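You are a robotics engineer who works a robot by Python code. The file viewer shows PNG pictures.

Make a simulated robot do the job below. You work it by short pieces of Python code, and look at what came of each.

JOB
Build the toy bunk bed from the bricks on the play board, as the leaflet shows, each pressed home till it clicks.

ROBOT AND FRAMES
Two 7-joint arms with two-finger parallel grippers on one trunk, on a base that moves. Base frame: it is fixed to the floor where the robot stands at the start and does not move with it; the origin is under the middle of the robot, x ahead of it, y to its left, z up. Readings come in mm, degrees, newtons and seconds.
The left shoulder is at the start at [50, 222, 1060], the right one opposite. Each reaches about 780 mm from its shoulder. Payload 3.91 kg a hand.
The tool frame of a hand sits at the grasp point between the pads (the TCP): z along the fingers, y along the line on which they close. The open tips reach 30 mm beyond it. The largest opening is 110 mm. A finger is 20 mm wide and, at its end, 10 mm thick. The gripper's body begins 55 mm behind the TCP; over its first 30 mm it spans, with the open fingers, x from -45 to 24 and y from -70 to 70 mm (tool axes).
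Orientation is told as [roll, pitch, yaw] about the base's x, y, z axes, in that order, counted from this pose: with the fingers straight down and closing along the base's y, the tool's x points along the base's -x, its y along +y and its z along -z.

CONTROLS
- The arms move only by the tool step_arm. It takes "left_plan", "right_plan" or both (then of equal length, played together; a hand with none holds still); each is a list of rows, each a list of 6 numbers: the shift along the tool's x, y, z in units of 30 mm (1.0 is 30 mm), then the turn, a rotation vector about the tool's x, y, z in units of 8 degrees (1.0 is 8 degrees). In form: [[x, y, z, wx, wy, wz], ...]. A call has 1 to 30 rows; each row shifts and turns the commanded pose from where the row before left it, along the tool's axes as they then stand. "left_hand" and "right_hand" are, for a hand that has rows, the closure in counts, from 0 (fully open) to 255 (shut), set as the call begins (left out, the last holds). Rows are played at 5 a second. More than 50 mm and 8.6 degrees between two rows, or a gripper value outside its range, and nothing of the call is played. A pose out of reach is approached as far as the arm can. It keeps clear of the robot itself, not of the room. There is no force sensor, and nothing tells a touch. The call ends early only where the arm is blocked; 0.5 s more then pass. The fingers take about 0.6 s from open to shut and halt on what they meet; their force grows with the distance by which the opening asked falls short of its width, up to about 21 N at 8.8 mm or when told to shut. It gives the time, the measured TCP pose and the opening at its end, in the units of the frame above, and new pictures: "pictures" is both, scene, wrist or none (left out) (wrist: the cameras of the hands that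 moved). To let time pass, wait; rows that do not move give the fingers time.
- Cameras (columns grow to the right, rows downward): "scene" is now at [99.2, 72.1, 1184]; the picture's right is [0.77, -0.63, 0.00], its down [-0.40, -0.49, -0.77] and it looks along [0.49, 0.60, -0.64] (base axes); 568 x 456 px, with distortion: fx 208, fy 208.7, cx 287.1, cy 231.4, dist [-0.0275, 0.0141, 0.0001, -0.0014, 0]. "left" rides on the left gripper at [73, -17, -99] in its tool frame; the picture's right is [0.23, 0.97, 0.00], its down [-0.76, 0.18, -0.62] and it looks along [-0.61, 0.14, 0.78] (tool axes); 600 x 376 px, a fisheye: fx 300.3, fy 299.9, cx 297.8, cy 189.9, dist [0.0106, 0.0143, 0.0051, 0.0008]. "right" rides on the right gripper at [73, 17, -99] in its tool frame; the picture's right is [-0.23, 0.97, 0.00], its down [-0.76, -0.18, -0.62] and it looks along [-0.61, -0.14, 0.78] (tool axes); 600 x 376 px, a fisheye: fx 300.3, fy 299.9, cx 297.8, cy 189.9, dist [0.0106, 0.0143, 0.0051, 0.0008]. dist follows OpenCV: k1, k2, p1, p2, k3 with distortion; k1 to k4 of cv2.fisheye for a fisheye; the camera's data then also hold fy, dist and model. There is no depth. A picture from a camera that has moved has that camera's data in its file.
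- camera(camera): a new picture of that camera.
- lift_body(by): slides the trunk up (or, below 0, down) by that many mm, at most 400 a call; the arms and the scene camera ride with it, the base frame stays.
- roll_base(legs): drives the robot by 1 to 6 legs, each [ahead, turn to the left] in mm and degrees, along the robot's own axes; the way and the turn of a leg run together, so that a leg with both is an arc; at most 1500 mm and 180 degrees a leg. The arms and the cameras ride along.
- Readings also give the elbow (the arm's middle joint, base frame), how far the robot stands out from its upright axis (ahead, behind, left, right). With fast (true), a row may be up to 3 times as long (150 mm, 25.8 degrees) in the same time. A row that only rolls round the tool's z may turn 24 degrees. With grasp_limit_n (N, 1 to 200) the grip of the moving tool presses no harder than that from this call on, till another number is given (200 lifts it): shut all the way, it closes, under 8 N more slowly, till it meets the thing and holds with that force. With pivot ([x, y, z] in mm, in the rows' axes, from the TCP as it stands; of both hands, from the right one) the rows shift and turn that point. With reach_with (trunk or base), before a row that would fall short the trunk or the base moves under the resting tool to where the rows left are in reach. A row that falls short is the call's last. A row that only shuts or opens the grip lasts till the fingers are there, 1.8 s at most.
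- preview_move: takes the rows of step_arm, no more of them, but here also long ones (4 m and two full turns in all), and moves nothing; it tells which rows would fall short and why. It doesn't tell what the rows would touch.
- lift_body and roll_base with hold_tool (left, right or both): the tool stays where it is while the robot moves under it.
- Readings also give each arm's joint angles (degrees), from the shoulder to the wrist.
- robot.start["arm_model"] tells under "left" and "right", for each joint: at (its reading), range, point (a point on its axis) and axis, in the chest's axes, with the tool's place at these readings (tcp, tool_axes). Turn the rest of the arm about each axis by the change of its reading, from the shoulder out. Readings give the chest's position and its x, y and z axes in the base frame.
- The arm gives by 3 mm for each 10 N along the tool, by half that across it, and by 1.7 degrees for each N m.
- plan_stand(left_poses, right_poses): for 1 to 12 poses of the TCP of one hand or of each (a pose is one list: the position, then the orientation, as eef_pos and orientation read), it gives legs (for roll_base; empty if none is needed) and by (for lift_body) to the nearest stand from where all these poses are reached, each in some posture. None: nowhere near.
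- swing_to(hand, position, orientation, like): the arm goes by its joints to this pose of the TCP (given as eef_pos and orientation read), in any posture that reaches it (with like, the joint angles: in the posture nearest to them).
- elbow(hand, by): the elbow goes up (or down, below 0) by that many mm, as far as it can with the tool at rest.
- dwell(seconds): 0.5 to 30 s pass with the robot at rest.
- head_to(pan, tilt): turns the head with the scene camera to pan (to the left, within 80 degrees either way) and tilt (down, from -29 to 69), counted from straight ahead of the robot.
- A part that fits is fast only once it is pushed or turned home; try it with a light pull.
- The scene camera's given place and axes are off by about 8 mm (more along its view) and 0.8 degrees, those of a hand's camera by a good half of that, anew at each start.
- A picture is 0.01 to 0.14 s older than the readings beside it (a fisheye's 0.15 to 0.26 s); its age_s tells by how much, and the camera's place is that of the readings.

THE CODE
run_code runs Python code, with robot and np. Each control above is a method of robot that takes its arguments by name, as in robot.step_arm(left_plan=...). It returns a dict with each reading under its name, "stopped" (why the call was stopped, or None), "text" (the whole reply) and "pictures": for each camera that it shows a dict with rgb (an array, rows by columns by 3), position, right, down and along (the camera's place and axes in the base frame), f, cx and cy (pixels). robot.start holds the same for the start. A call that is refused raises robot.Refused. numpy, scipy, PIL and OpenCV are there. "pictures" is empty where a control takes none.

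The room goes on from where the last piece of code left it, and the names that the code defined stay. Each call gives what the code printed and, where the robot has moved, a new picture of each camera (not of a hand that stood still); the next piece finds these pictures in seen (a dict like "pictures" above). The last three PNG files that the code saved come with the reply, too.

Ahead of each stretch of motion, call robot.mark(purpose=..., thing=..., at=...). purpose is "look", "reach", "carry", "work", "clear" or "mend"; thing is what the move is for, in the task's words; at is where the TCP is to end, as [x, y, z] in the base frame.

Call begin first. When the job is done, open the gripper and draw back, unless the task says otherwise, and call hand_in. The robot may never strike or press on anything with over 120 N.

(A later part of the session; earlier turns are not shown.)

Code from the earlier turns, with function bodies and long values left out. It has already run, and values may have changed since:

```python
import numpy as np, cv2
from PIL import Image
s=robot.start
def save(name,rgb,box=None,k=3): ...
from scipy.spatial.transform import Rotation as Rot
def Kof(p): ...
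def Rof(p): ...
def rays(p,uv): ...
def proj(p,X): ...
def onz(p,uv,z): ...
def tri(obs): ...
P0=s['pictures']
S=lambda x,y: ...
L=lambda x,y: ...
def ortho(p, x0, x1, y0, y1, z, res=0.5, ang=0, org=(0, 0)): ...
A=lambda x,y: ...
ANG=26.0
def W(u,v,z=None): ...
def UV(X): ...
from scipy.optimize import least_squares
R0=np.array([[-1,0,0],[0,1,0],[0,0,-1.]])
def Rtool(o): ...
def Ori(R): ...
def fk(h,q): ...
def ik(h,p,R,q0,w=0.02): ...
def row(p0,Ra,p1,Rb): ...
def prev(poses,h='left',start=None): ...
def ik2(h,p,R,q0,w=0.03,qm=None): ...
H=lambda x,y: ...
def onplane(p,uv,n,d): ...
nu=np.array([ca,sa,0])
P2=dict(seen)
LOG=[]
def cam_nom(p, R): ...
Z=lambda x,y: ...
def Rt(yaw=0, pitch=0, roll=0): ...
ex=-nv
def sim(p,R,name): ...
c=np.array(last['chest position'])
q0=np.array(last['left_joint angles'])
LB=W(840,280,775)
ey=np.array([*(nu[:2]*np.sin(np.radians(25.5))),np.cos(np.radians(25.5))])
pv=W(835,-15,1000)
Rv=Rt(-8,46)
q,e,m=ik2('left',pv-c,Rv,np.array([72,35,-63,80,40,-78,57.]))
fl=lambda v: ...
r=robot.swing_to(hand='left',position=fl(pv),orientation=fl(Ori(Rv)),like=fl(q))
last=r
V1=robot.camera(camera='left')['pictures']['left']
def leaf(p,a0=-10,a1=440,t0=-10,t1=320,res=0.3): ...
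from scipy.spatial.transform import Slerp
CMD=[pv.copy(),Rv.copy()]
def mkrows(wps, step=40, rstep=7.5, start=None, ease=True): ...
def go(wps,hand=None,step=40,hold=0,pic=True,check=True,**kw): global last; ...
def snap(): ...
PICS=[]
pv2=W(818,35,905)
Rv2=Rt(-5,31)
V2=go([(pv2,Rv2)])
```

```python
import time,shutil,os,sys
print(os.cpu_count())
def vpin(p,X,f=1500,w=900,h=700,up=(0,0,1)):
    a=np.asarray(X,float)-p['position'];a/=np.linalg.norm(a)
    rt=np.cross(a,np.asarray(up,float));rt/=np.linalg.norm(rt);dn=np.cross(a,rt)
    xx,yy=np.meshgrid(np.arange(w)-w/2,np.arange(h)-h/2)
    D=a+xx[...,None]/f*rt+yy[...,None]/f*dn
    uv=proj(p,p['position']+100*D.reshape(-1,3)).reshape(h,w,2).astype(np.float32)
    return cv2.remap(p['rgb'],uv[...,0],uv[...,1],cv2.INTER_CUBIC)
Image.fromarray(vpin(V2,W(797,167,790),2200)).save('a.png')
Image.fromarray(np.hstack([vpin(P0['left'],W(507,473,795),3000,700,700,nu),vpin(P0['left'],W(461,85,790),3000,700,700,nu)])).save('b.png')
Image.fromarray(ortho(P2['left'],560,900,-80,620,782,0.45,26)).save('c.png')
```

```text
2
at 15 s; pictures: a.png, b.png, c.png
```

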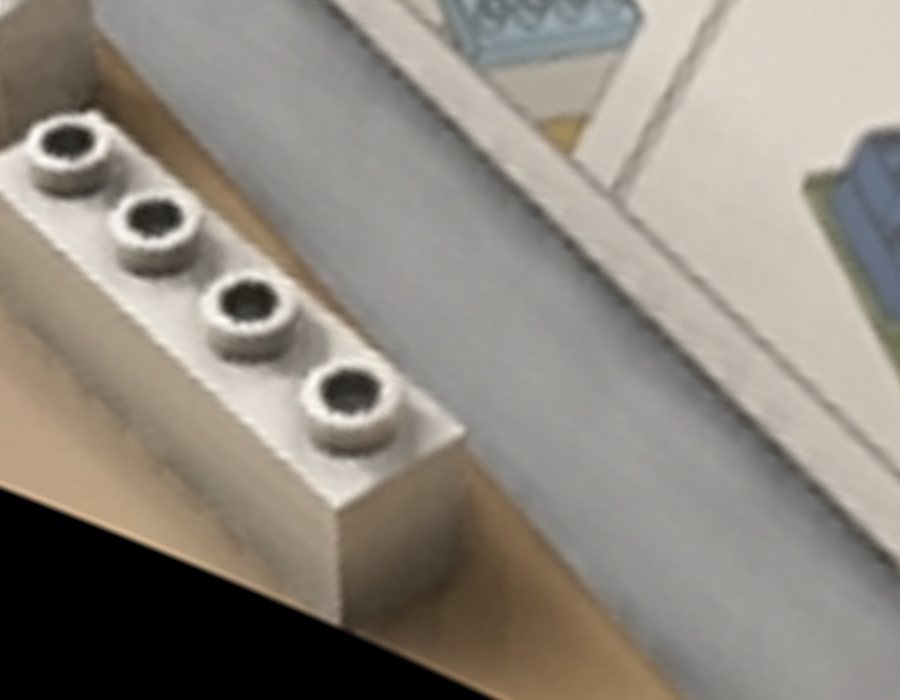

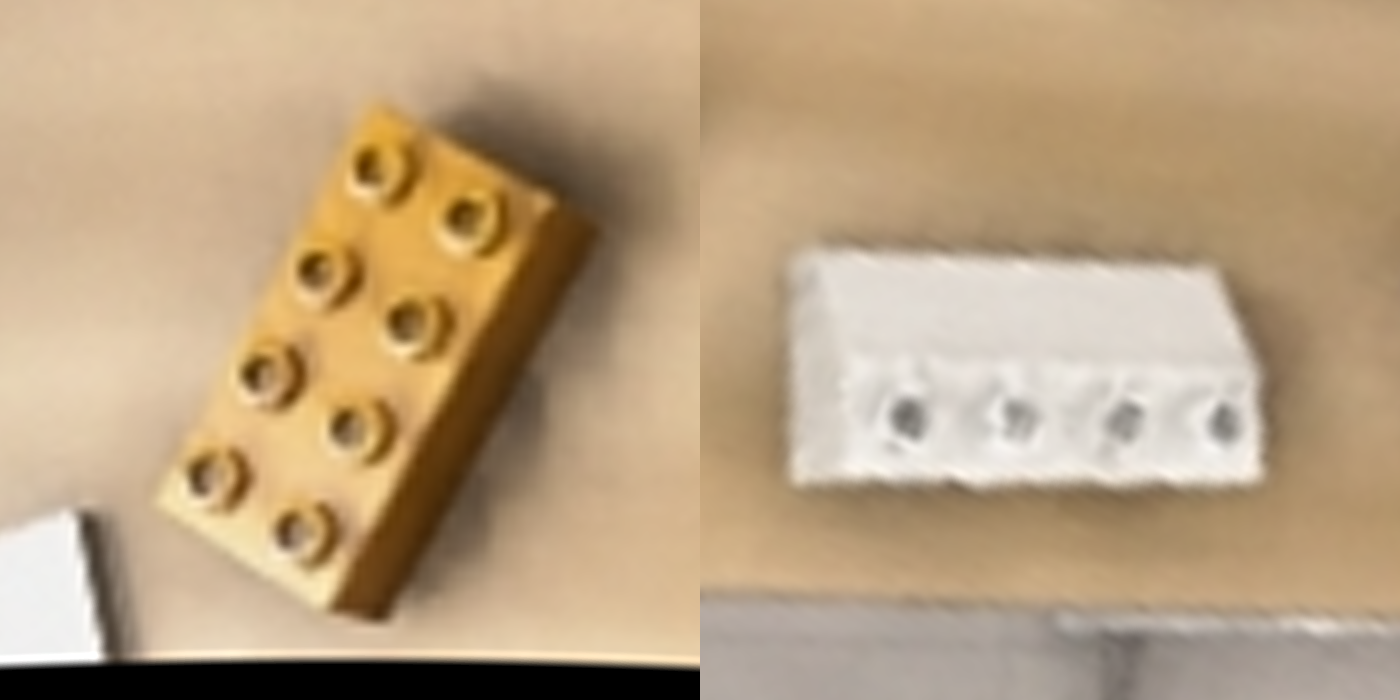

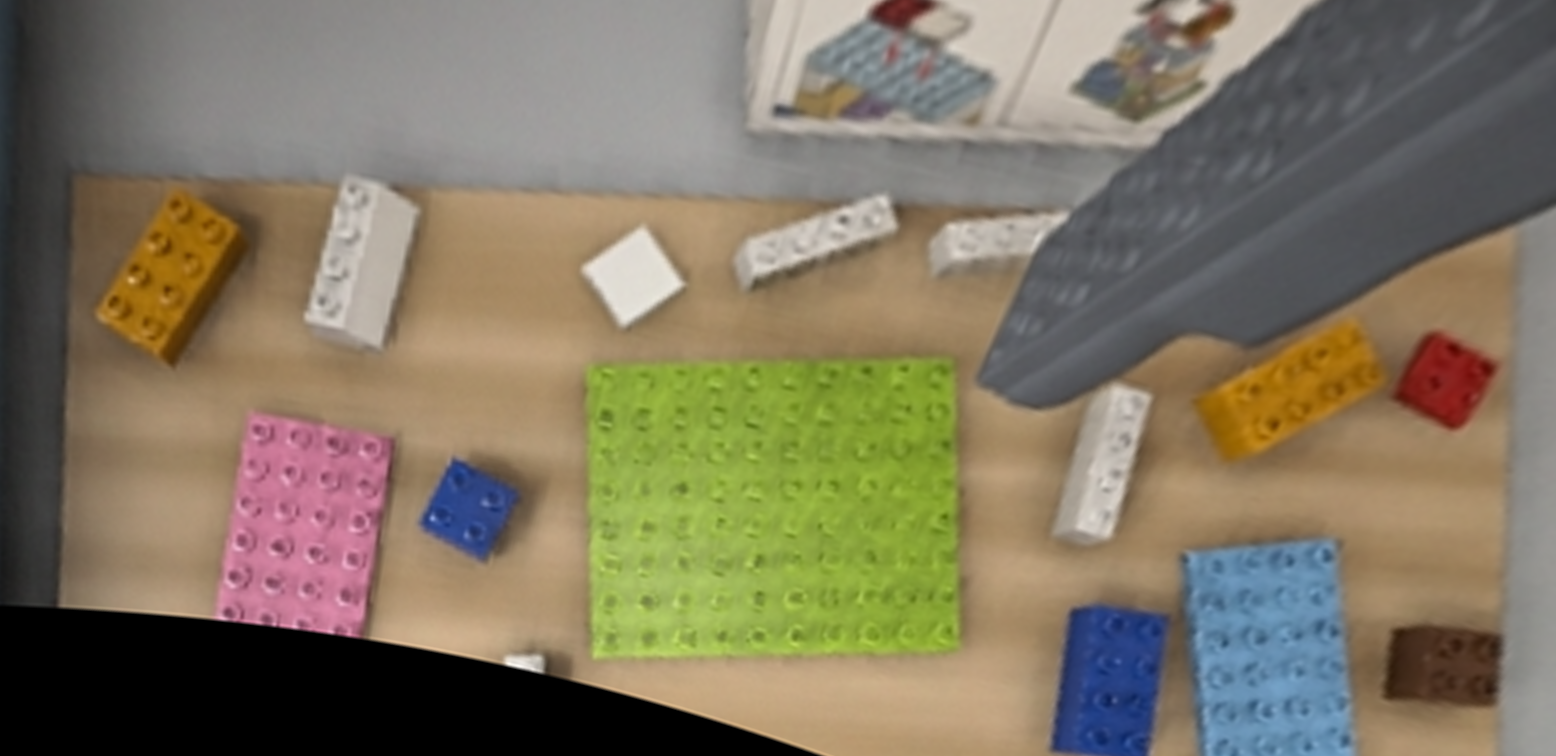

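```python
src=r'''
G=dict(P=16.0,H=19.2,HP=6.4,SH=4.4,RO=4.7,RI=2.9,GAP=0.1,LIP=3.5)
SS=3
_g=np.stack(np.meshgrid((np.arange(600*SS)+.5)/SS-.5,(np.arange(376*SS)+.5)/SS-.5),-1)
CAMI=dict(P0['left'],position=np.zeros(3),right=np.array([1.,0,0]),down=np.array([0,1.,0]),along=np.array([0,0,1.]))
RAY=rays(CAMI,_g.reshape(-1,2)).reshape(376*SS,600*SS,3).astype(np.float32); del _g
def TT(p,R):
    T=np.eye(4);T[:3,:3]=R;T[:3,3]=p;return T
inv=np.linalg.inv
def Rz(a): return Rot.from_euler('z',a,degrees=True).as_matrix()
def Tuv(u,v,z,yaw=0): return TT(W(u,v,z),Rz(ANG+yaw))
def ap(T,X): return np.asarray(X,float)@T[:3,:3].T+T[:3,3]
def dT(x): return TT(x[:3],Rot.from_rotvec(np.radians(x[3:6])).as_matrix())
def lg(T): return np.r_[T[:3,3],np.degrees(Rot.from_matrix(T[:3,:3]).as_rotvec())]
def show(T): return np.r_[UV(T[:3,3]),Rot.from_matrix(Rz(-ANG)@T[:3,:3]).as_euler('xyz',degrees=True)]
# kinds: (nx,ny,kind); slope: studs on -x half, falls toward +x
def dims(sp):
    nx,ny,k=sp; h=G['HP'] if k in('plate','tile') else G.get('HB',G['HP']) if k=='base' else G['H']
    return nx*G['P']/2-G['GAP'],ny*G['P']/2-G['GAP'],h
def planes(sp):
    a,b,h=dims(sp)
    pl=[((0,0,1),h),((1,0,0),a),((-1,0,0),a),((0,1,0),b),((0,-1,0),b),((0,0,-1),0)]
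    if sp[2]=='slope':
        n=np.array([h-G['LIP'],0,a]);n/=np.linalg.norm(n);pl.append((tuple(n),n[2]*h))
    return pl
def cvx(o,D,pl):
    tin=np.full(len(D),-1e9,np.float32);tout=np.full(len(D),1e9,np.float32);f=np.zeros(len(D),np.int8)
    for i,(n,d) in enumerate(pl):
        n=np.array(n,np.float32);dn=D@n;dn[np.abs(dn)<1e-7]=1e-7;t=np.float32(d-o@n)/dn
        e=(dn<0)&(t>tin);tin[e]=t[e];f[e]=i
        tout=np.where(dn>0,np.minimum(tout,t),tout)
    return np.where((tin<tout)&(tin>0),tin,np.float32(1e9)),f
def cast(sp,Tco,Dc):
    # returns t, class, local point, offset from nearest stud
    Ti=inv(Tco);o=Ti[:3,3].astype(np.float32);D=Dc@Ti[:3,:3].T.astype(np.float32)
    if sp[2]=='cvx':
        t,f=cvx(o,D,sp[0]);return t,f,o+D*np.minimum(t,1e3)[:,None],np.zeros((len(t),2),np.float32)
    nx,ny,k=sp;a,b,h=dims(sp);P=G['P']
    dz=np.minimum(D[:,2],-1e-4);A=D[:,0]**2+D[:,1]**2+1e-9
    if k=='round':
        B=o[0]*D[:,0]+o[1]*D[:,1];C=o[0]**2+o[1]**2-a*a;ds=B*B-A*C
        tw=(-B-np.sqrt(np.maximum(ds,0)))/A;zw=o[2]+tw*D[:,2]
        t=np.where((ds>0)&(zw>0)&(zw<h),tw,1e9).astype(np.float32);f=np.ones(len(t),np.int8)
        tt=(h-o[2])/dz;e=((o[:2]+D[:,:2]*tt[:,None])**2).sum(1)<a*a;t[e]=tt[e];f[e]=0
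    else: t,f=cvx(o,D,planes(sp))
    if k=='tile': return t,f,o+D*np.minimum(t,1e3)[:,None],np.full((len(t),2),99,np.float32)
    lim=np.array([0 if k=='slope' else nx-1,ny-1]);c0=-np.array([nx-1,ny-1])*P/2
    near=lambda p:(np.clip(np.round((p-c0)/P),0,lim)*P+c0).astype(np.float32)
    t1=(h+G['SH']-o[2])/dz;t0=(h-o[2])/dz
    p1=o[:2]+D[:,:2]*t1[:,None];p0=o[:2]+D[:,:2]*t0[:,None];c=near((p0+p1)/2)
    r1=((p1-c)**2).sum(1);oc=o[:2]-c
    B=(oc*D[:,:2]).sum(1);C=(oc**2).sum(1)
    ds=B*B-A*(C-G['RO']**2);tw=(-B-np.sqrt(np.maximum(ds,0)))/A
    e=(ds>0)&(tw>t1)&(tw<t0);t[e]=tw[e];f[e]=8
    e=r1<G['RO']**2;t[e]=t1[e];f[e]=7
    e=r1<G['RI']**2;ti=(-B+np.sqrt(np.maximum(B*B-A*(C-G['RI']**2),0)))/A
    t[e]=np.minimum(ti,t0)[e];f[e]=np.where(ti<t0,9,10)[e]
    X=o+D*np.minimum(t,1e3)[:,None]
    return t,f,X,X[:,:2]-near(X[:,:2])
def bbox(sp,Tco,pad=6):
    if sp[2]=='cvx': lo,hi=sp[1]
    else:
        a,b,h=dims(sp);lo=(-a,-b,0);hi=(a,b,h+G['SH'])
    g=np.stack(np.meshgrid(*[np.linspace(lo[i],hi[i],4) for i in range(3)]),-1).reshape(-1,3)
    uv=proj(CAMI,ap(Tco,g))
    return (int(max(0,uv[:,0].min()-pad)),int(max(0,uv[:,1].min()-pad)),int(min(600,uv[:,0].max()+pad+1)),int(min(376,uv[:,1].max()+pad+1)))
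def boxsp(lo,hi):
    return ([((0,0,1),hi[2]),((1,0,0),hi[0]),((-1,0,0),-lo[0]),((0,1,0),hi[1]),((0,-1,0),-lo[1]),((0,0,-1),-lo[2])],(lo,hi),'cvx')
def render(objs,roi):
    x0,y0,x1,y1=roi;sh=((y1-y0)*SS,(x1-x0)*SS)
    t=np.full(sh,1e9,np.float32);oid=np.full(sh,-1,np.int16);f=np.zeros(sh,np.int8);X=np.zeros(sh+(3,),np.float32);S_=np.zeros(sh+(2,),np.float32)
    for i,(sp,T) in enumerate(objs):
        a0,b0,a1,b1=bbox(sp,T,2);a0=max(a0,x0);b0=max(b0,y0);a1=min(a1,x1);b1=min(b1,y1)
        if a1<=a0 or b1<=b0: continue
        D=RAY[b0*SS:b1*SS,a0*SS:a1*SS];s2=D.shape[:2]
        tt,ff,XX,so=cast(sp,T,D.reshape(-1,3));sl=np.s_[(b0-y0)*SS:(b1-y0)*SS,(a0-x0)*SS:(a1-x0)*SS]
        e=tt.reshape(s2)<np.minimum(t[sl],1e8)
        t[sl][e]=tt.reshape(s2)[e];oid[sl][e]=i;f[sl][e]=ff.reshape(s2)[e];X[sl][e]=XX.reshape(s2+(3,))[e];S_[sl][e]=so.reshape(s2+(2,))[e]
    return t,oid,f,X,S_
HE=TT([73,-17,-99.],Rtool(s['left_orientation']).T@Rof(P0['left']))   # camera in the tool frame
BODY=np.zeros((376,600),np.uint8)
cv2.fillPoly(BODY,[np.array([[0,300],[36,260],[60,215],[80,197],[112,203],[116,218],[200,235],[300,253],[400,266],[500,269],[520,275],[545,335],[600,376],[0,376]])],1)
def fingers(w,m=1.2):
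    out=[]
    for sg in(1,-1):
        for (z0,z1,th) in((-60,4,15.5),(4,30,10.5)):
            ys=sorted([sg*(w/2-m),sg*(w/2+th+m)])
            out.append((boxsp((-10.3-m,ys[0],z0),(10.3+m,ys[1],z1+m)),inv(HE)))
    return out
def down(a,sig):
    b=cv2.resize(a,(a.shape[1]//SS,a.shape[0]//SS),interpolation=cv2.INTER_AREA)
    return cv2.GaussianBlur(b,(0,0),sig)
def fit(pic,act,T,occ=(),prior=None,its=8,sigs=(2.5,1.5,0.8),dof=range(6),fm=1.5,mask=None,wbg=0.6,dbg=None):
    """act: [(spec,pose in group)], T: group in camera. prior: (T0,sigmas[6]) in group axes."""
    dof=list(dof);img0=pic['rgb'].astype(np.float32);T=T.copy()
    fg=fingers(pic.get('w',110),fm)
    for sig in sigs:
      ex_=np.sqrt(max(sig**2-0.8**2,0));img=cv2.GaussianBlur(img0,(0,0),ex_) if ex_>0 else img0
      for it in range(its):
        objs=[(sp,T@L_) for sp,L_ in act];bb=np.array([bbox(*o,pad=8) for o in objs]);bb=bb[(bb[:,2]>bb[:,0])&(bb[:,3]>bb[:,1])]
        roi=(bb[:,0].min(),bb[:,1].min(),bb[:,2].max(),bb[:,3].max());x0,y0,x1,y1=roi
        t,oid,f,X,So=render(objs+list(occ)+fg,roi);na=len(act)
        I=img[y0:y1,x0:x1];A_=(oid>=0)&(oid<na)
        cov=down(A_.astype(np.float32),sig);oc=down((oid>=na+len(occ)).astype(np.float32),sig)
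        # other things hide the part only where they lie in front of it
        if len(occ):
            t2,o2,*_=render(objs,roi);oc=oc+down(((oid>=na)&(o2>=0)).astype(np.float32),sig+.7)*2
        bad=(oc>0.04)|(BODY[y0:y1,x0:x1]>0)
        if mask is not None: bad|=mask[y0:y1,x0:x1]>0
        wb=((cov<0.03)&~bad).astype(np.float32)
        bg=cv2.GaussianBlur(I*wb[...,None],(0,0),sig+1.2)/(cv2.GaussianBlur(wb,(0,0),sig+1.2)[...,None]+1e-6)
        ok=(cov>0.01)&~bad&((cov>0.97)|(cv2.GaussianBlur(wb,(0,0),sig+1.2)>2e-3));ok[:2]=ok[-2:]=False;ok[:,:2]=ok[:,-2:]=False
        rs=np.hypot(So[...,0],So[...,1])+1e-6;cs=So[...,0]/rs;sn=So[...,1]/rs
        syn=bg*(1-cov[...,None]);Bs=[]
        for i in range(na):
            mi=oid==i
            if mi.sum()<30: continue
            ys,xs=np.nonzero(mi.any(1))[0],np.nonzero(mi.any(0))[0]
            a,b,h=dims(act[i][0]) if act[i][0][2]!='cvx' else (10,10,30)
            xx=X[...,0]/a;yy=X[...,1]/b;zz=X[...,2]-h
            for c_ in np.unique(f[mi]):
                m_=(mi&(f==c_)).astype(np.float32)
                if m_.sum()<6: continue
                if c_==0:
                    bs=[1,xx,yy,xx*xx,yy*yy,xx*yy]
                    if act[i][0][2] not in('tile','cvx'):
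                        e1=np.exp(-np.maximum(rs-G['RO'],0)/2.0);bs+=[e1,e1*cs,e1*sn]
                elif c_<=6: bs=[1,xx,yy,zz/h]
                elif c_==7: bs=[1,xx,yy]
                elif c_==10: bs=[1]
                else: bs=[1,xx,yy,cs,sn,cs*sn,cs*cs-.5,zz/4-.5]
                Bs+=[down(m_*b_,sig) for b_ in bs]
        Bf=np.stack(Bs,-1);Bm=Bf[ok].astype(np.float64);y=(I-syn)[ok];w=np.where(cov[ok]>0.97,1,wbg)
        w0=w.copy()
        for _ in range(3):
            Hh=(Bm*w[:,None]).T@Bm+np.eye(Bm.shape[1])*0.02;co=np.linalg.solve(Hh,(Bm*w[:,None]).T@y)
            res=y-Bm@co;rn=np.linalg.norm(res,axis=1);sc_=max(np.median(rn)*2.5,6);w=w0/(1+(rn/sc_)**2)
        syn=(syn+Bf@co.astype(np.float32)).astype(np.float32)
        kx=np.array([[1,-8,0,8,-1]],np.float32)/12
        gx=cv2.filter2D(syn,-1,kx)[ok];gy=cv2.filter2D(syn,-1,kx.T)[ok]
        tA=np.where(A_,t,0).astype(np.float32);td=down(tA,sig)/np.maximum(cov,1e-6)
        Xc=RAY[y0*SS+1:y1*SS:SS,x0*SS+1:x1*SS:SS][ok]*td[ok][:,None];Xg=ap(inv(T),Xc);u0=proj(CAMI,Xc)
        J=[]
        for k in dof:
            e=np.zeros(6);e[k]=0.01;du=(proj(CAMI,ap(T@dT(e),Xg))-u0)/0.01
            j=-(gx*du[:,:1]+gy*du[:,1:]);j=j-Bm@np.linalg.solve(Hh,(Bm*w[:,None]).T@j);J.append(j.ravel())
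        J=np.array(J).T;w3=np.repeat(w,3);s2=(w3*res.ravel()**2).sum()/w3.sum();k_=s2*3*8*sig**2/0.64
        Hd=(J*w3[:,None]).T@J/k_;gd=(J*w3[:,None]).T@res.ravel()/k_;Hp=Hd.copy()
        if prior is not None:
            d=lg(inv(prior[0])@T)[dof];iv=1/np.array(prior[1],float)[dof]**2;Hp=Hp+np.diag(iv);gd=gd-iv*d
        dx=np.linalg.solve(Hp+1e-4*np.eye(len(dof)),gd);e=np.zeros(6);e[dof]=dx*1.3
        e*=min(1,3/np.abs(e).max());T=T@dT(e)
        if np.abs(e).max()<0.025*sig**2: break
    sd=np.zeros(6);sd[dof]=np.sqrt(np.diag(inv(Hp+1e-6*np.eye(len(dof)))))
    if dbg:
        o=np.hstack([I,np.where(ok[...,None],syn,0)]);k=min(6,1500/o.shape[1]);Image.fromarray(cv2.resize(np.clip(o,0,255).astype(np.uint8),None,fx=k,fy=k,interpolation=cv2.INTER_CUBIC)).save(dbg)
    return T,dict(sd=sd,rms=round(float(np.sqrt(s2)),2),mad=round(float(np.sqrt(np.minimum(rn,60)**2).mean()),3),n=int(ok.sum()),H=Hd)
def overlay(pic,objs,name=None,roi=None,k=None,fing=True,gam=1):
    if roi is None:
        bb=np.array([bbox(*o,pad=20) for o in objs]);bb=bb[(bb[:,2]>bb[:,0])&(bb[:,3]>bb[:,1])];roi=(bb[:,0].min(),bb[:,1].min(),bb[:,2].max(),bb[:,3].max())
    x0,y0,x1,y1=roi;k=k or int(max(2,min(6,1400//(x1-x0),1000//(y1-y0))))
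    t,oid,f,X,So=render(list(objs)+(fingers(pic.get('w',110),0) if fing else []),roi)
    f=np.where(f==10,9,f);lab=(oid.astype(np.int32)*16+f*(oid>=0)).astype(np.float32)
    im=cv2.resize(pic['rgb'][y0:y1,x0:x1],None,fx=k,fy=k,interpolation=cv2.INTER_CUBIC)
    if gam!=1: im=((im/255.)**gam*255).astype(np.uint8)
    for dy,dx_ in((0,1),(1,0)):
        yy,xx=np.nonzero(lab[dy:,dx_:]!=lab[:lab.shape[0]-dy,:lab.shape[1]-dx_])
        im[np.clip(((yy+.5+dy/2)*k/SS).astype(int),0,im.shape[0]-1),np.clip(((xx+.5+dx_/2)*k/SS).astype(int),0,im.shape[1]-1)]=(255,0,255)
    if name: Image.fromarray(im).save(name)
    return im
'''
open('vis.py','w').write(src);exec(src)
def Tcam(p): return TT(p['position'],Rof(p))
BASE=(8,10,'base')
for nm,p,T0 in [('P0',P0['left'],Tuv(674,275,788,0.5)),('P2',P2['left'],Tuv(671,273,788,1))]:
    t_=time.time();T,i=fit(p,[(BASE,np.eye(4))],inv(Tcam(p))@T0,prior=(inv(Tcam(p))@T0,[20,20,20,1,1,5]),dbg=nm+'.png')
    print(nm,show(Tcam(p)@T),i['sd'],i['rms'],time.time()-t_)
overlay(P2['left'],[(BASE,T)],'a.png',(0,0,600,376))
```

```text
P0 [668.51 276.65 792.07   0.04   0.03   1.09] [0.29 0.08 0.43 0.14 0.14 0.08] 7.0 2.6834850311279297
P2 [667.85 277.13 792.5    0.49  -0.14   1.1 ] [0.2  0.24 0.77 0.35 0.38 0.1 ] 6.16 4.481152296066284
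at 15 s; pictures: P0.png, P2.png, a.png
```

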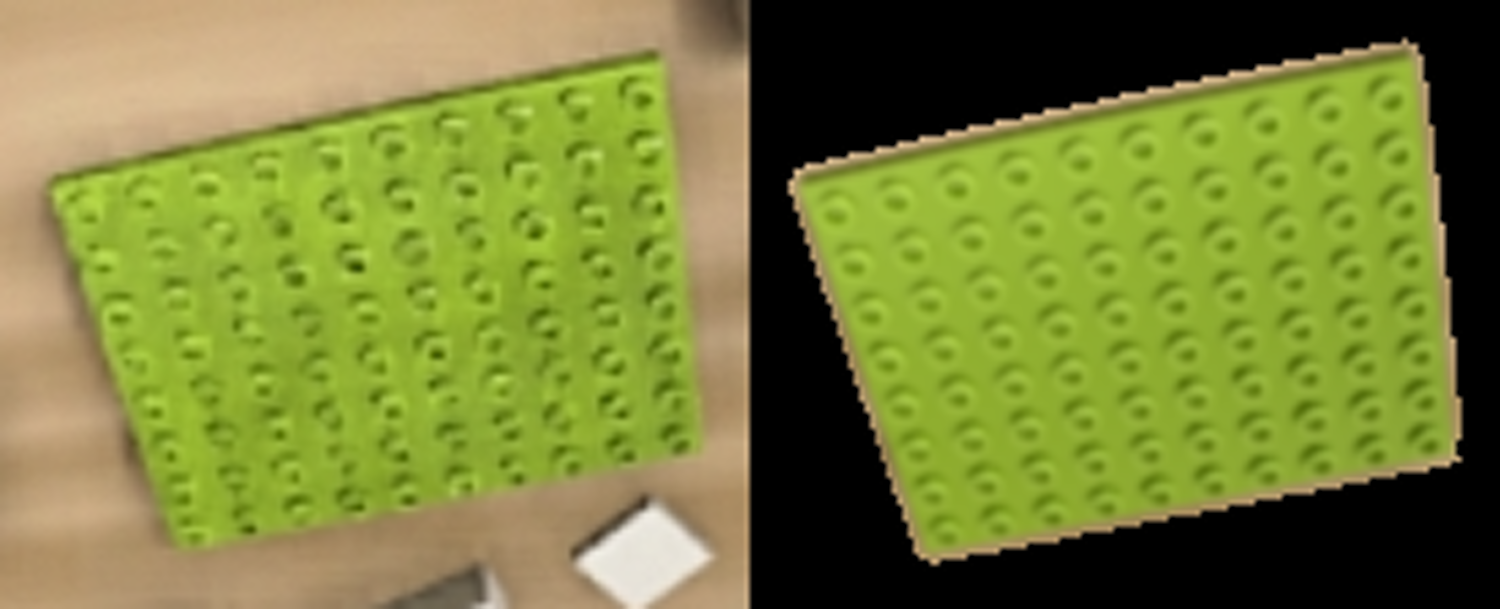

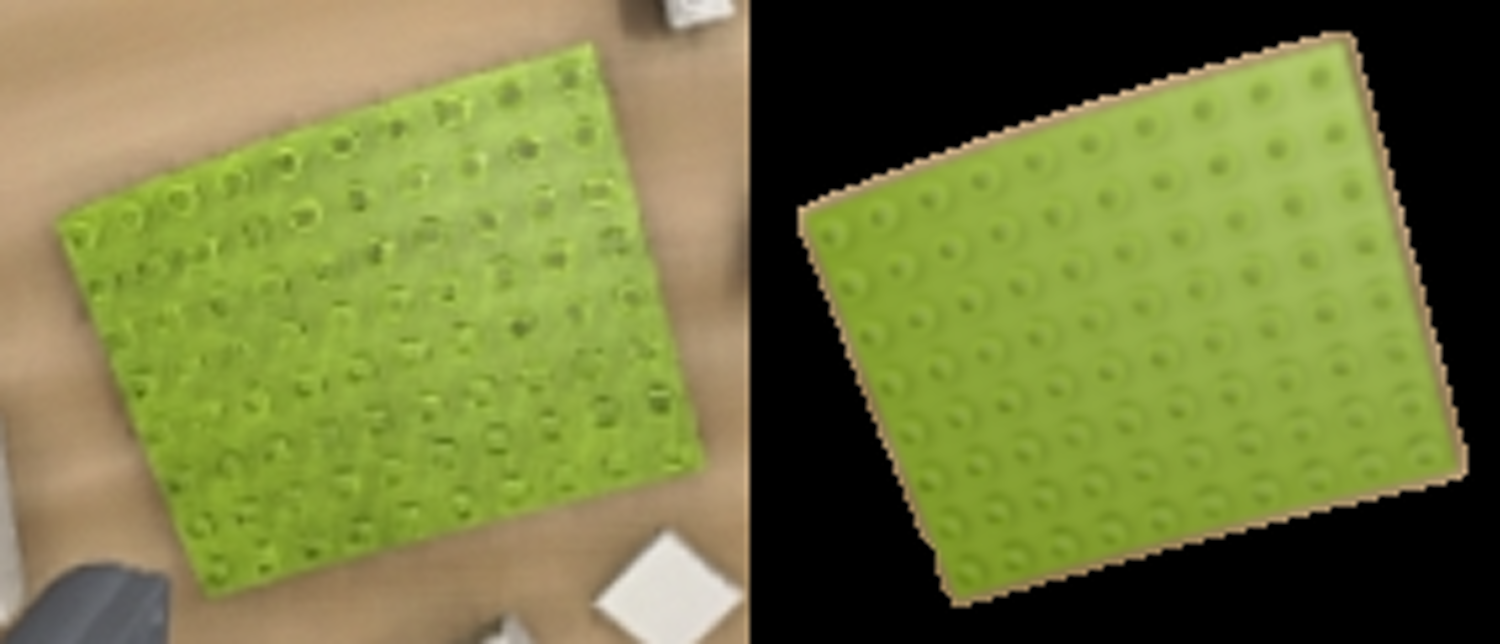

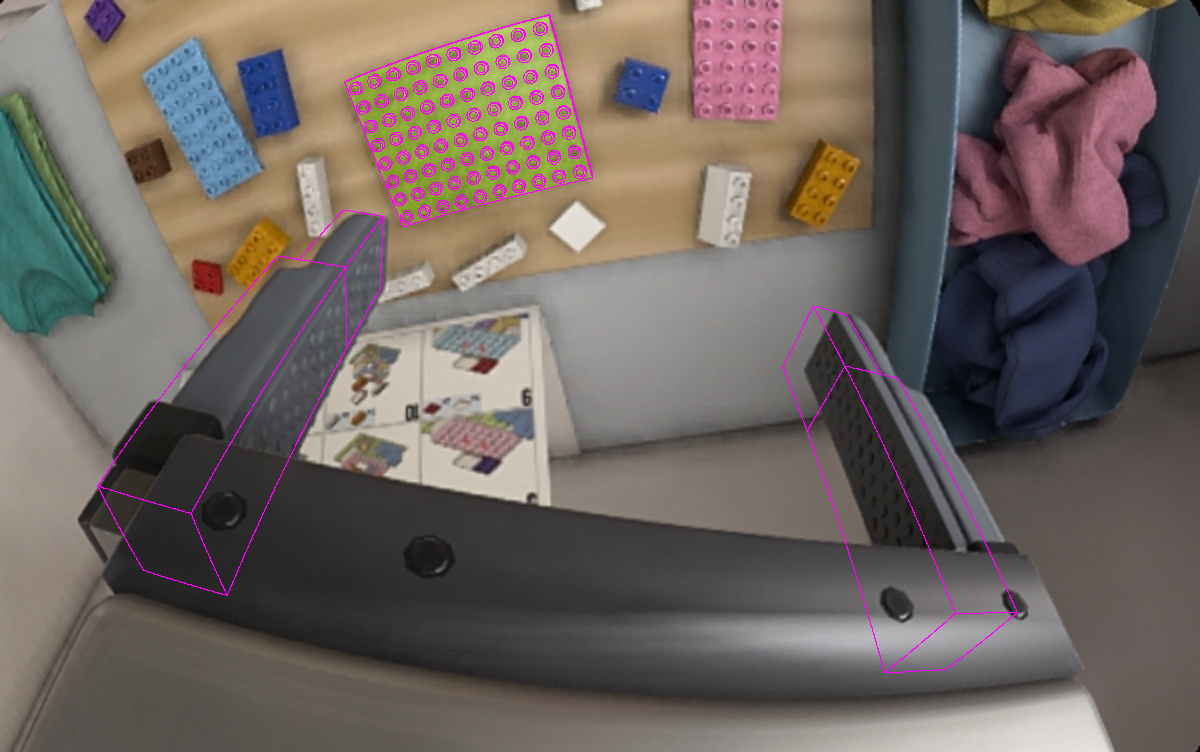

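```python
def crop(p,box,k=6,gam=1):
    x0,y0,x1,y1=box;im=cv2.resize(p['rgb'][y0:y1,x0:x1],None,fx=k,fy=k,interpolation=cv2.INTER_CUBIC)
    return ((im/255.)**gam*255).astype(np.uint8)
Image.fromarray(np.hstack([crop(V2,(110,95,210,215),7,.6),crop(V2,(390,145,490,265),7,.6)])).save('a.png')
Image.fromarray(np.hstack([crop(P2['left'],(110,95,210,215),7,.7),crop(P2['left'],(390,145,490,265),7,.7)])).save('b.png')
Image.fromarray(crop(P2['scene'],(130,10,260,160),6,.8)).save('c.png')
```

```text
at 15 s; pictures: a.png, b.png, c.png
```

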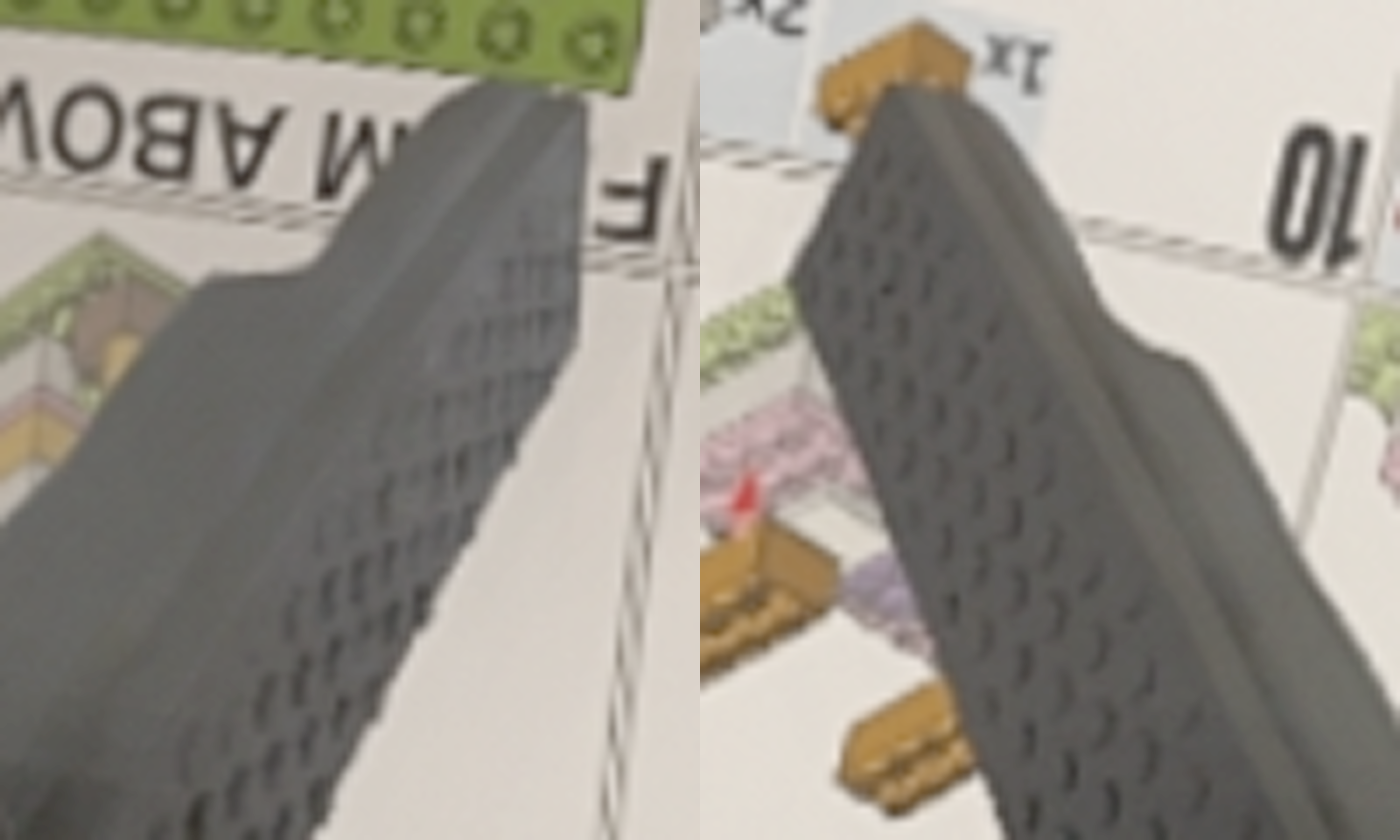

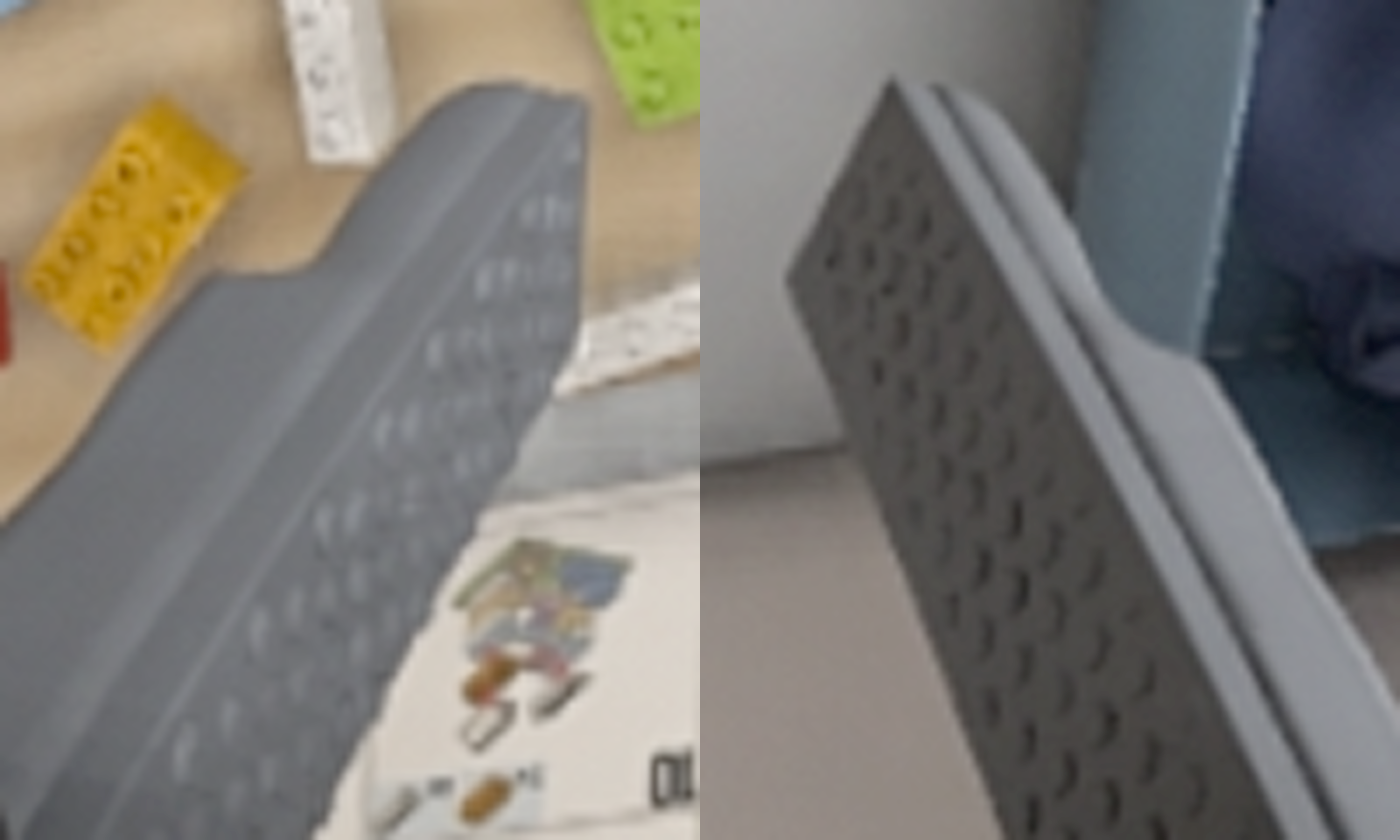

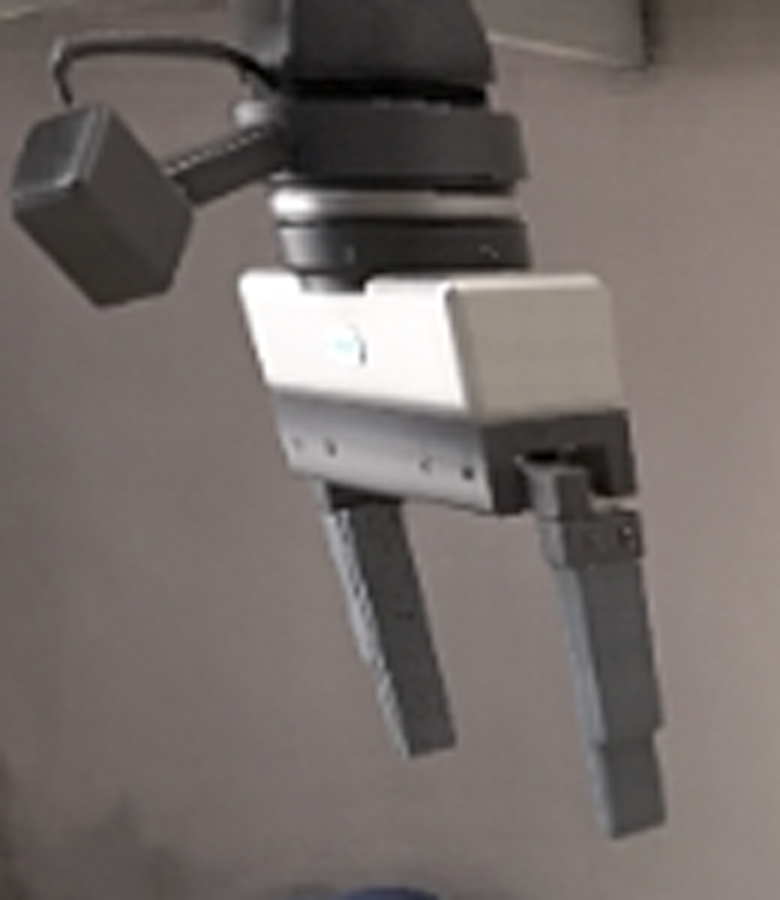

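```python
HE0=HE.copy()
cl=lambda x,y:(110+(x+.5)/7-.5,95+(y+.5)/7-.5)
cr=lambda x,y:(390+(x-700+.5)/7-.5,145+(y+.5)/7-.5)
FP=[((10,-55,30),cl(590,98)),((-10,-55,30),cl(581,338)),((10,55,30),cr(893,75)),((-10,55,30),cr(786,282))]
FL=[((-10,-55),cl(320,835)),((-10,55),cr(1003,835)),((10,55),cr(1292,835))]
def fres(H,hw=1,dz=0):
    Hi=inv(H);o=[]
    for X,uv in FP: o+=list(proj(CAMI,ap(Hi,[X[0]*hw,X[1],X[2]+dz]))[0]-uv)
    for (x,y),uv in FL:
        q=proj(CAMI,ap(Hi,[[x*hw,y,z] for z in np.linspace(-50,30,81)]));i=np.argmin(np.linalg.norm(q-uv,axis=1));i=min(i,79)
        d=q[i+1]-q[i];d/=np.linalg.norm(d);e=np.array(uv)-q[i];o.append(d[0]*e[1]-d[1]*e[0])
    return np.array(o)
rr=least_squares(lambda x:np.r_[fres(HE0@dT(x),x[6])/0.4,x[:3]/4,x[3:6]/0.4,(x[6]-1)/0.03],np.r_[np.zeros(6),1])
HE=HE0@dT(rr.x);print(rr.x,fres(HE,rr.x[6]),HE[:3,3])
def Tmeas(p): return Tcam(p)@inv(HE0)
def Tcw(p): return Tmeas(p)@HE
I4=np.eye(4)
for nm,p in [('P0',P0['left']),('P2',P2['left'])]:
    T0=inv(Tcam(p))@Tuv(668,277,792,1.1)
    T,i=fit(p,[(BASE,I4)],T0,prior=(T0,[20,20,20,1,1,5]),sigs=(0.8,));p['Tp']=T
    print(nm,show(Tcw(p)@T))
```

```text
[-4.27 -1.5   6.46  0.03  0.11 -0.    0.96] [ 0.4  -0.62 -0.17  0.87 -0.04 -0.02 -0.01 -0.18  0.18 -0.44  0.44] [ 69.26 -20.53 -93.02]
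P0 [669.37 273.03 785.76   0.08  -0.21   1.14]
P2 [669.81 273.19 786.23   0.58  -0.14   1.17]
at 15 s; pictures: none, as the robot has not moved
```

```python
TP=Tuv(669.6,273.1,786,1.15)   # green plate (bottom centre) in the base frame
o0=lambda c,r_:(P0['left'],W(950-r_*.6,700-c*.6,782))
o2=lambda c,r_:(P2['left'],W(900-r_*.45,620-c*.45,782))
B14=(4,1,'brick');B24=(4,2,'brick');B22=(2,2,'brick');PL=(8,4,'plate');P22=(2,2,'plate');TL=(2,2,'tile');SL=(2,4,'slope');RD=(1,1,'round')
ini=dict(oA=(B24,o0(238,260),-30),sBL=(SL,o2(358,254),-107),tA=(TL,o0(601,277),36),wB1=(B14,o0(735,235),-71),wB2=(B14,o0(890,233),-82),wR=(B14,o0(957,410),-15),
 oR=(B24,o0(1107,345),-60),red=(P22,o0(1220,355),-30),pink=(PL,o0(348,498),-8.5),b22=(B22,o0(470,447),-29),wL=(B14,o0(513,610),1),oF=(B24,o0(366,733),-33),tB=(TL,o0(270,797),10),
 b24=(B24,o0(967,585),-7),lb=(PL,o0(1088,592),5),brown=(B22,o2(1470,672),-3),rnd=(RD,o0(908,768),0),sF=(SL,o0(1038,816),0),purple=(P22,o0(1179,805),15))
SPEC={};LOOSE={}
for n,(sp,(p,X),yaw) in ini.items():
    SPEC[n]=sp;Tpc=inv(p['Tp']);d=Tpc[:3,:3]@Rof(p).T@(X-p['position']);o=Tpc[:3,3];Y=o+d*(dims(sp)[2]-o[2])/d[2]
    L0=TT([Y[0],Y[1],0],Rz(yaw-1.1));out=[]
    for pp in (P0['left'],P2['left']):
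        uv=proj(CAMI,(pp['Tp']@L0)[:3,3])[0]
        if uv[1]<0 or (pp is P0['left'] and n in('sBL','brown')): continue
        try:
            T,i=fit(pp,[(sp,I4)],pp['Tp']@L0,dof=(0,1) if n=='rnd' else (0,1,5),sigs=(1.5,0.8),prior=(pp['Tp']@L0,[4,4,1,1,1,5]))
            out.append((inv(pp['Tp'])@T,i))
        except Exception as e: print(n,e)
    LOOSE[n]=min(out,key=lambda a:a[1]['sd'].sum())[0]
    print(n,*[lg(a)[[0,1,5]] for a,_ in out],show(TP@LOOSE[n])[[0,1,5]])
overlay(P0['left'],[(SPEC[n],P0['left']['Tp']@LOOSE[n]) for n in LOOSE],'a.png',(80,0,520,260),3)
overlay(P2['left'],[(SPEC[n],P2['left']['Tp']@LOOSE[n]) for n in LOOSE],'b.png',(30,0,470,200),3)
```

```text
oA [103.22 257.91 -33.81] [101.71 255.71 -33.26] [766.16 530.8  -32.11]
sBL [ 106.37  174.35 -106.17] [ 772.45  449.55 -105.02]
tA [101.68  58.66  33.66] [101.41  58.16  33.25] [769.82 333.28  34.4 ]
wB1 [112.94 -18.57 -72.28] [112.23 -18.94 -72.33] [782.19 256.41 -71.18]
wB2 [ 111.17 -103.98  -85.81] [ 110.76 -105.06  -86.2 ] [782.84 171.37 -84.66]
wR [  14.88 -140.64  -17.02] [  15.   -140.65  -16.17] [687.3  132.79 -15.87]
oR [  45.7  -222.74  -63.11] [  44.61 -224.09  -65.16] [719.76  51.32 -61.96]
red [  49.91 -295.78  -29.23] [  51.38 -297.3   -30.04] [725.44 -21.61 -28.08]
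pink [-22.54 207.88 -10.6 ] [-22.47 206.15 -10.28] [642.89 480.49  -9.45]
b22 [  1.02 131.81 -29.93] [  0.38 131.1  -28.73] [667.97 404.9  -28.78]
wL [-94.02 109.51   0.38] [573.4  380.7    1.53]
oF [-160.79  191.72  -33.52] [505.   461.56 -32.37]
tB [-195.15  254.87   12.29] [469.37 524.01  13.44]
b24 [ -79.19 -142.92   -9.31] [ -78.98 -143.09   -9.32] [593.29 128.62  -8.16]
lb [ -83.44 -218.08    4.25] [ -83.06 -218.      4.38] [590.93  53.47   5.53]
brown [ -73.99 -288.72   -7.88] [601.42 -17.04  -6.73]
rnd [-186.4  -107.84   -1.1 ] [485.4  161.55   0.05]
sF [-214.05 -178.83   -0.23] [459.19  90.01   0.92]
purple [-206.75 -270.56   18.51] [-206.48 -270.48   17.66] [468.33  -1.55  19.66]
at 15 s; pictures: a.png, b.png
```

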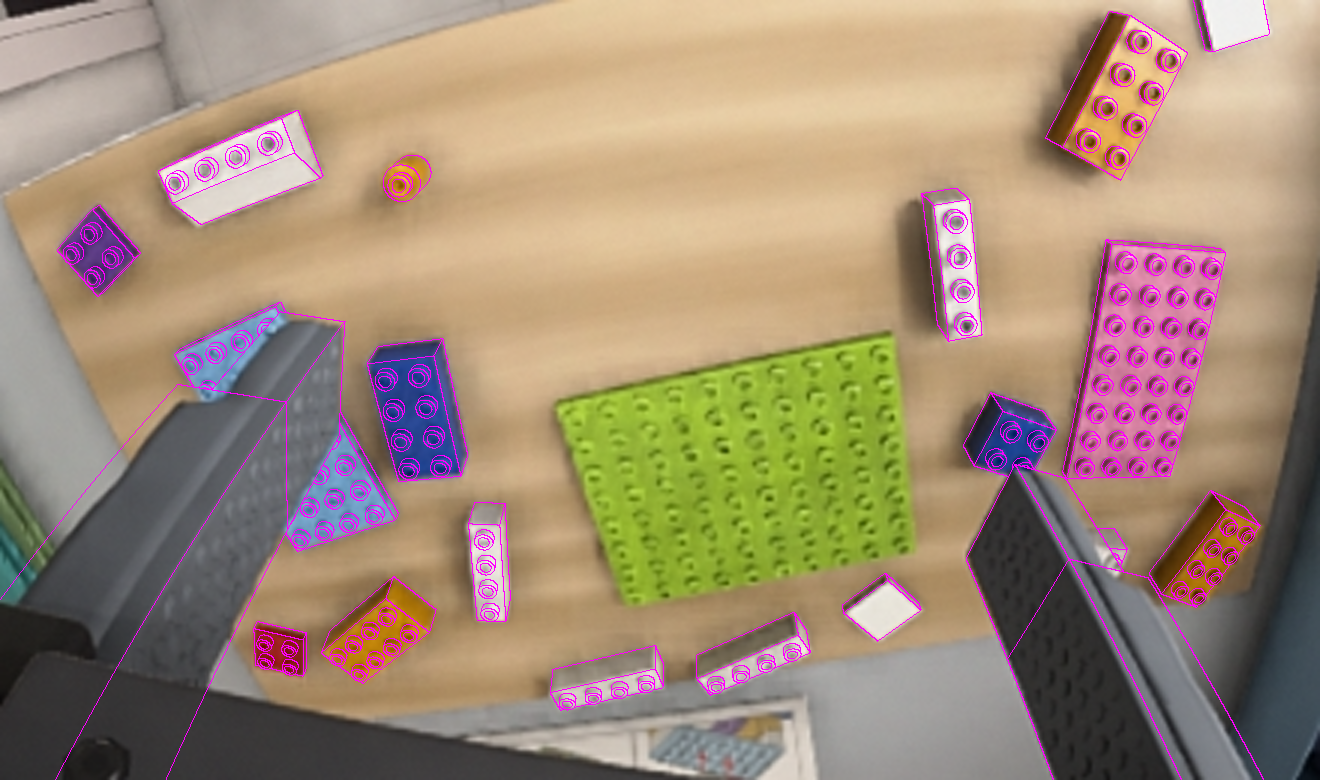

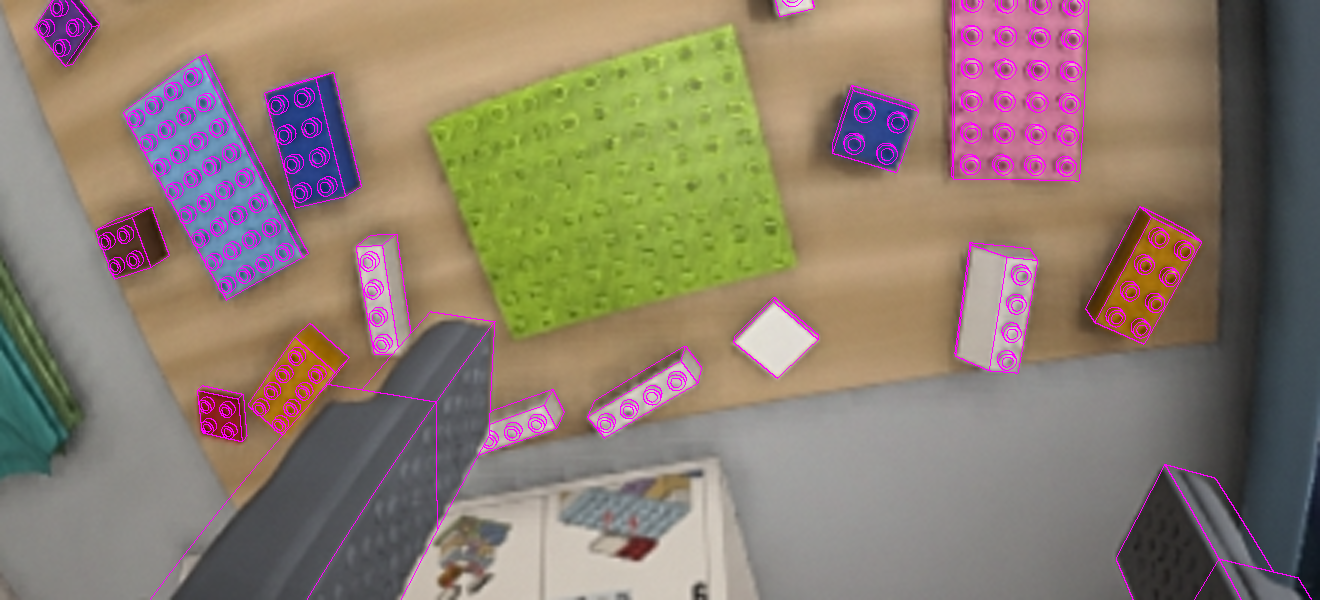

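```python
cnt=lambda w:255*(1-w/110)
def tool_for(Tb,yaw,ztip,dx=0,dy=0):
    # tool pose, fingers down, turned by yaw from the brick's x axis, tips ztip above the brick's bottom
    return Tb@TT([dx,dy,ztip+30],Rz(yaw)@R0)
def pr(T,*a): return (T[:3,3].copy(),T[:3,:3].copy())+a
Th=tool_for(TP@LOOSE['wR'],0,46)
robot.mark(purpose='reach',thing='white 1x4 brick',at=fl(tool_for(TP@LOOSE['wR'],0,7)[:3,3]))
p=go([pr(Th)],hand=cnt(36),hold=1)
def Tc_cmd(p): return TT(*p['cmd'])@HE
Ti=inv(Tc_cmd(p))
overlay(p,[(BASE,Ti@TP)]+[(SPEC[n],Ti@TP@LOOSE[n]) for n in LOOSE],'a.png',(0,0,600,300),2)
```

```text
t 16.9 stop None cmd [687.3  132.79 862.  ] err [ 0.28 -0.73 -0.5 ] rot [0.03 0.1  0.07] w 35.9 q [55.1, 45.7, -55.8, 95.7, 67.0, -99.3, 50.7] chest 1128.8
at 17 s; pictures: scene, left, a.png
```

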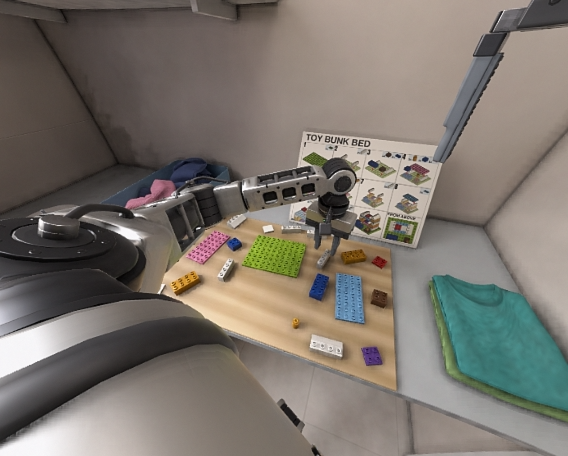

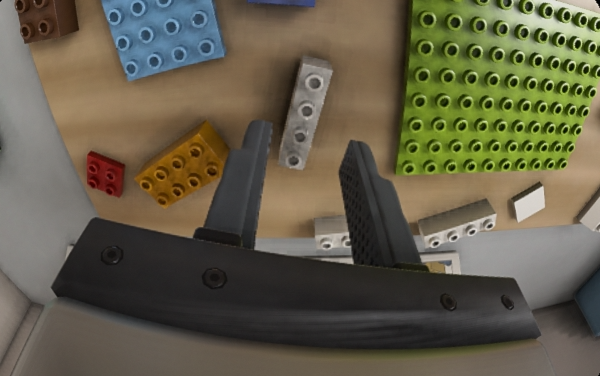

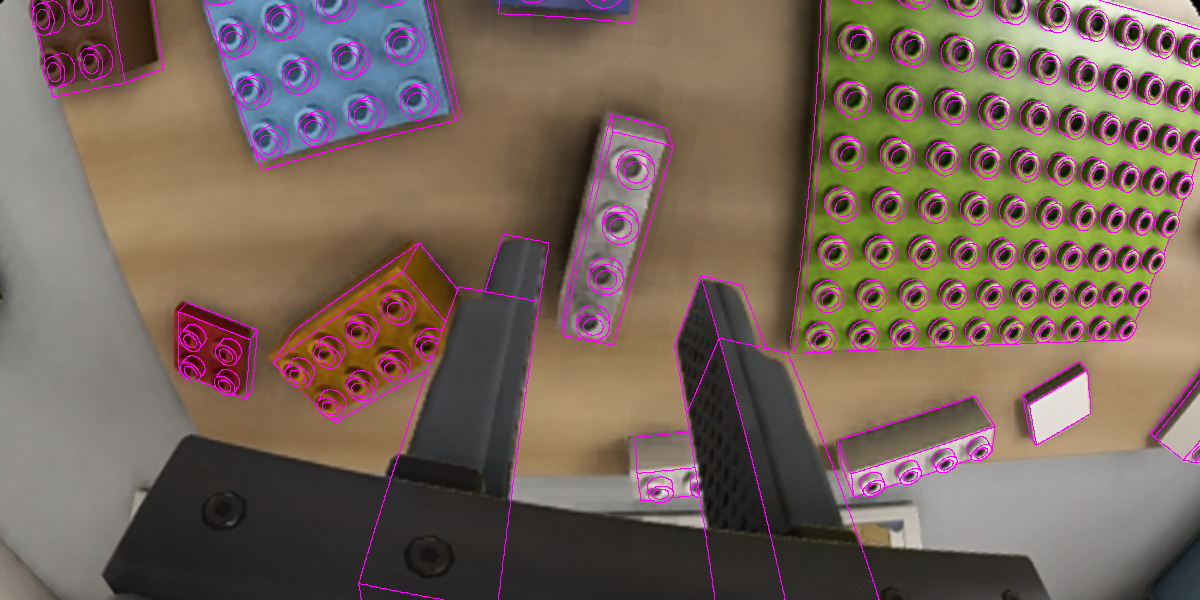

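```python
T0=Ti@TP
Tp,i=fit(p,[(BASE,I4)],T0,sigs=(1.5,0.8),dbg='a.png');print(show(Tc_cmd(p)@Tp),i['sd'],i['rms'],i['mad'])
def scan(key,vals,pic,act,T,**kw):
    old=G.get(key,None)
    for v in vals:
        G[key]=v;T2,i=fit(pic,act,T,sigs=(0.8,),its=5,**kw);print(key,v,show(Tc_cmd(pic)@T2),i['rms'],i['mad'])
    if old is None: del G[key]
    else: G[key]=old
scan('SH',[3.4,4.0,4.6,5.2],p,[(BASE,I4)],Tp)
scan('RO',[4.4,5.0],p,[(BASE,I4)],Tp)
scan('RI',[2.6,3.2],p,[(BASE,I4)],Tp)
Image.fromarray(crop(p,(385,0,600,190),6)).save('b.png')
```

```text
[668.59 271.6  786.69   0.36   0.28   0.95] [0.02 0.04 0.05 0.02 0.02 0.01] 12.19 20.613
SH 3.4 [668.57 271.56 787.65   0.33   0.27   0.97] 12.68 21.271
SH 4.0 [668.58 271.58 787.1    0.35   0.28   0.96] 12.22 20.65
SH 4.6 [668.58 271.61 786.49   0.37   0.27   0.95] 12.22 20.626
SH 5.2 [668.58 271.62 785.86   0.38   0.27   0.94] 12.38 20.794
RO 4.4 [668.55 271.56 786.74   0.37   0.24   0.96] 12.04 20.446
RO 5.0 [668.68 271.7  786.61   0.38   0.3    0.94] 12.78 21.408
RI 2.6 [668.63 271.66 786.61   0.36   0.25   0.94] 12.63 21.25
RI 3.2 [668.54 271.5  786.84   0.35   0.28   0.95] 12.68 21.3
at 17 s; pictures: a.png, b.png
```

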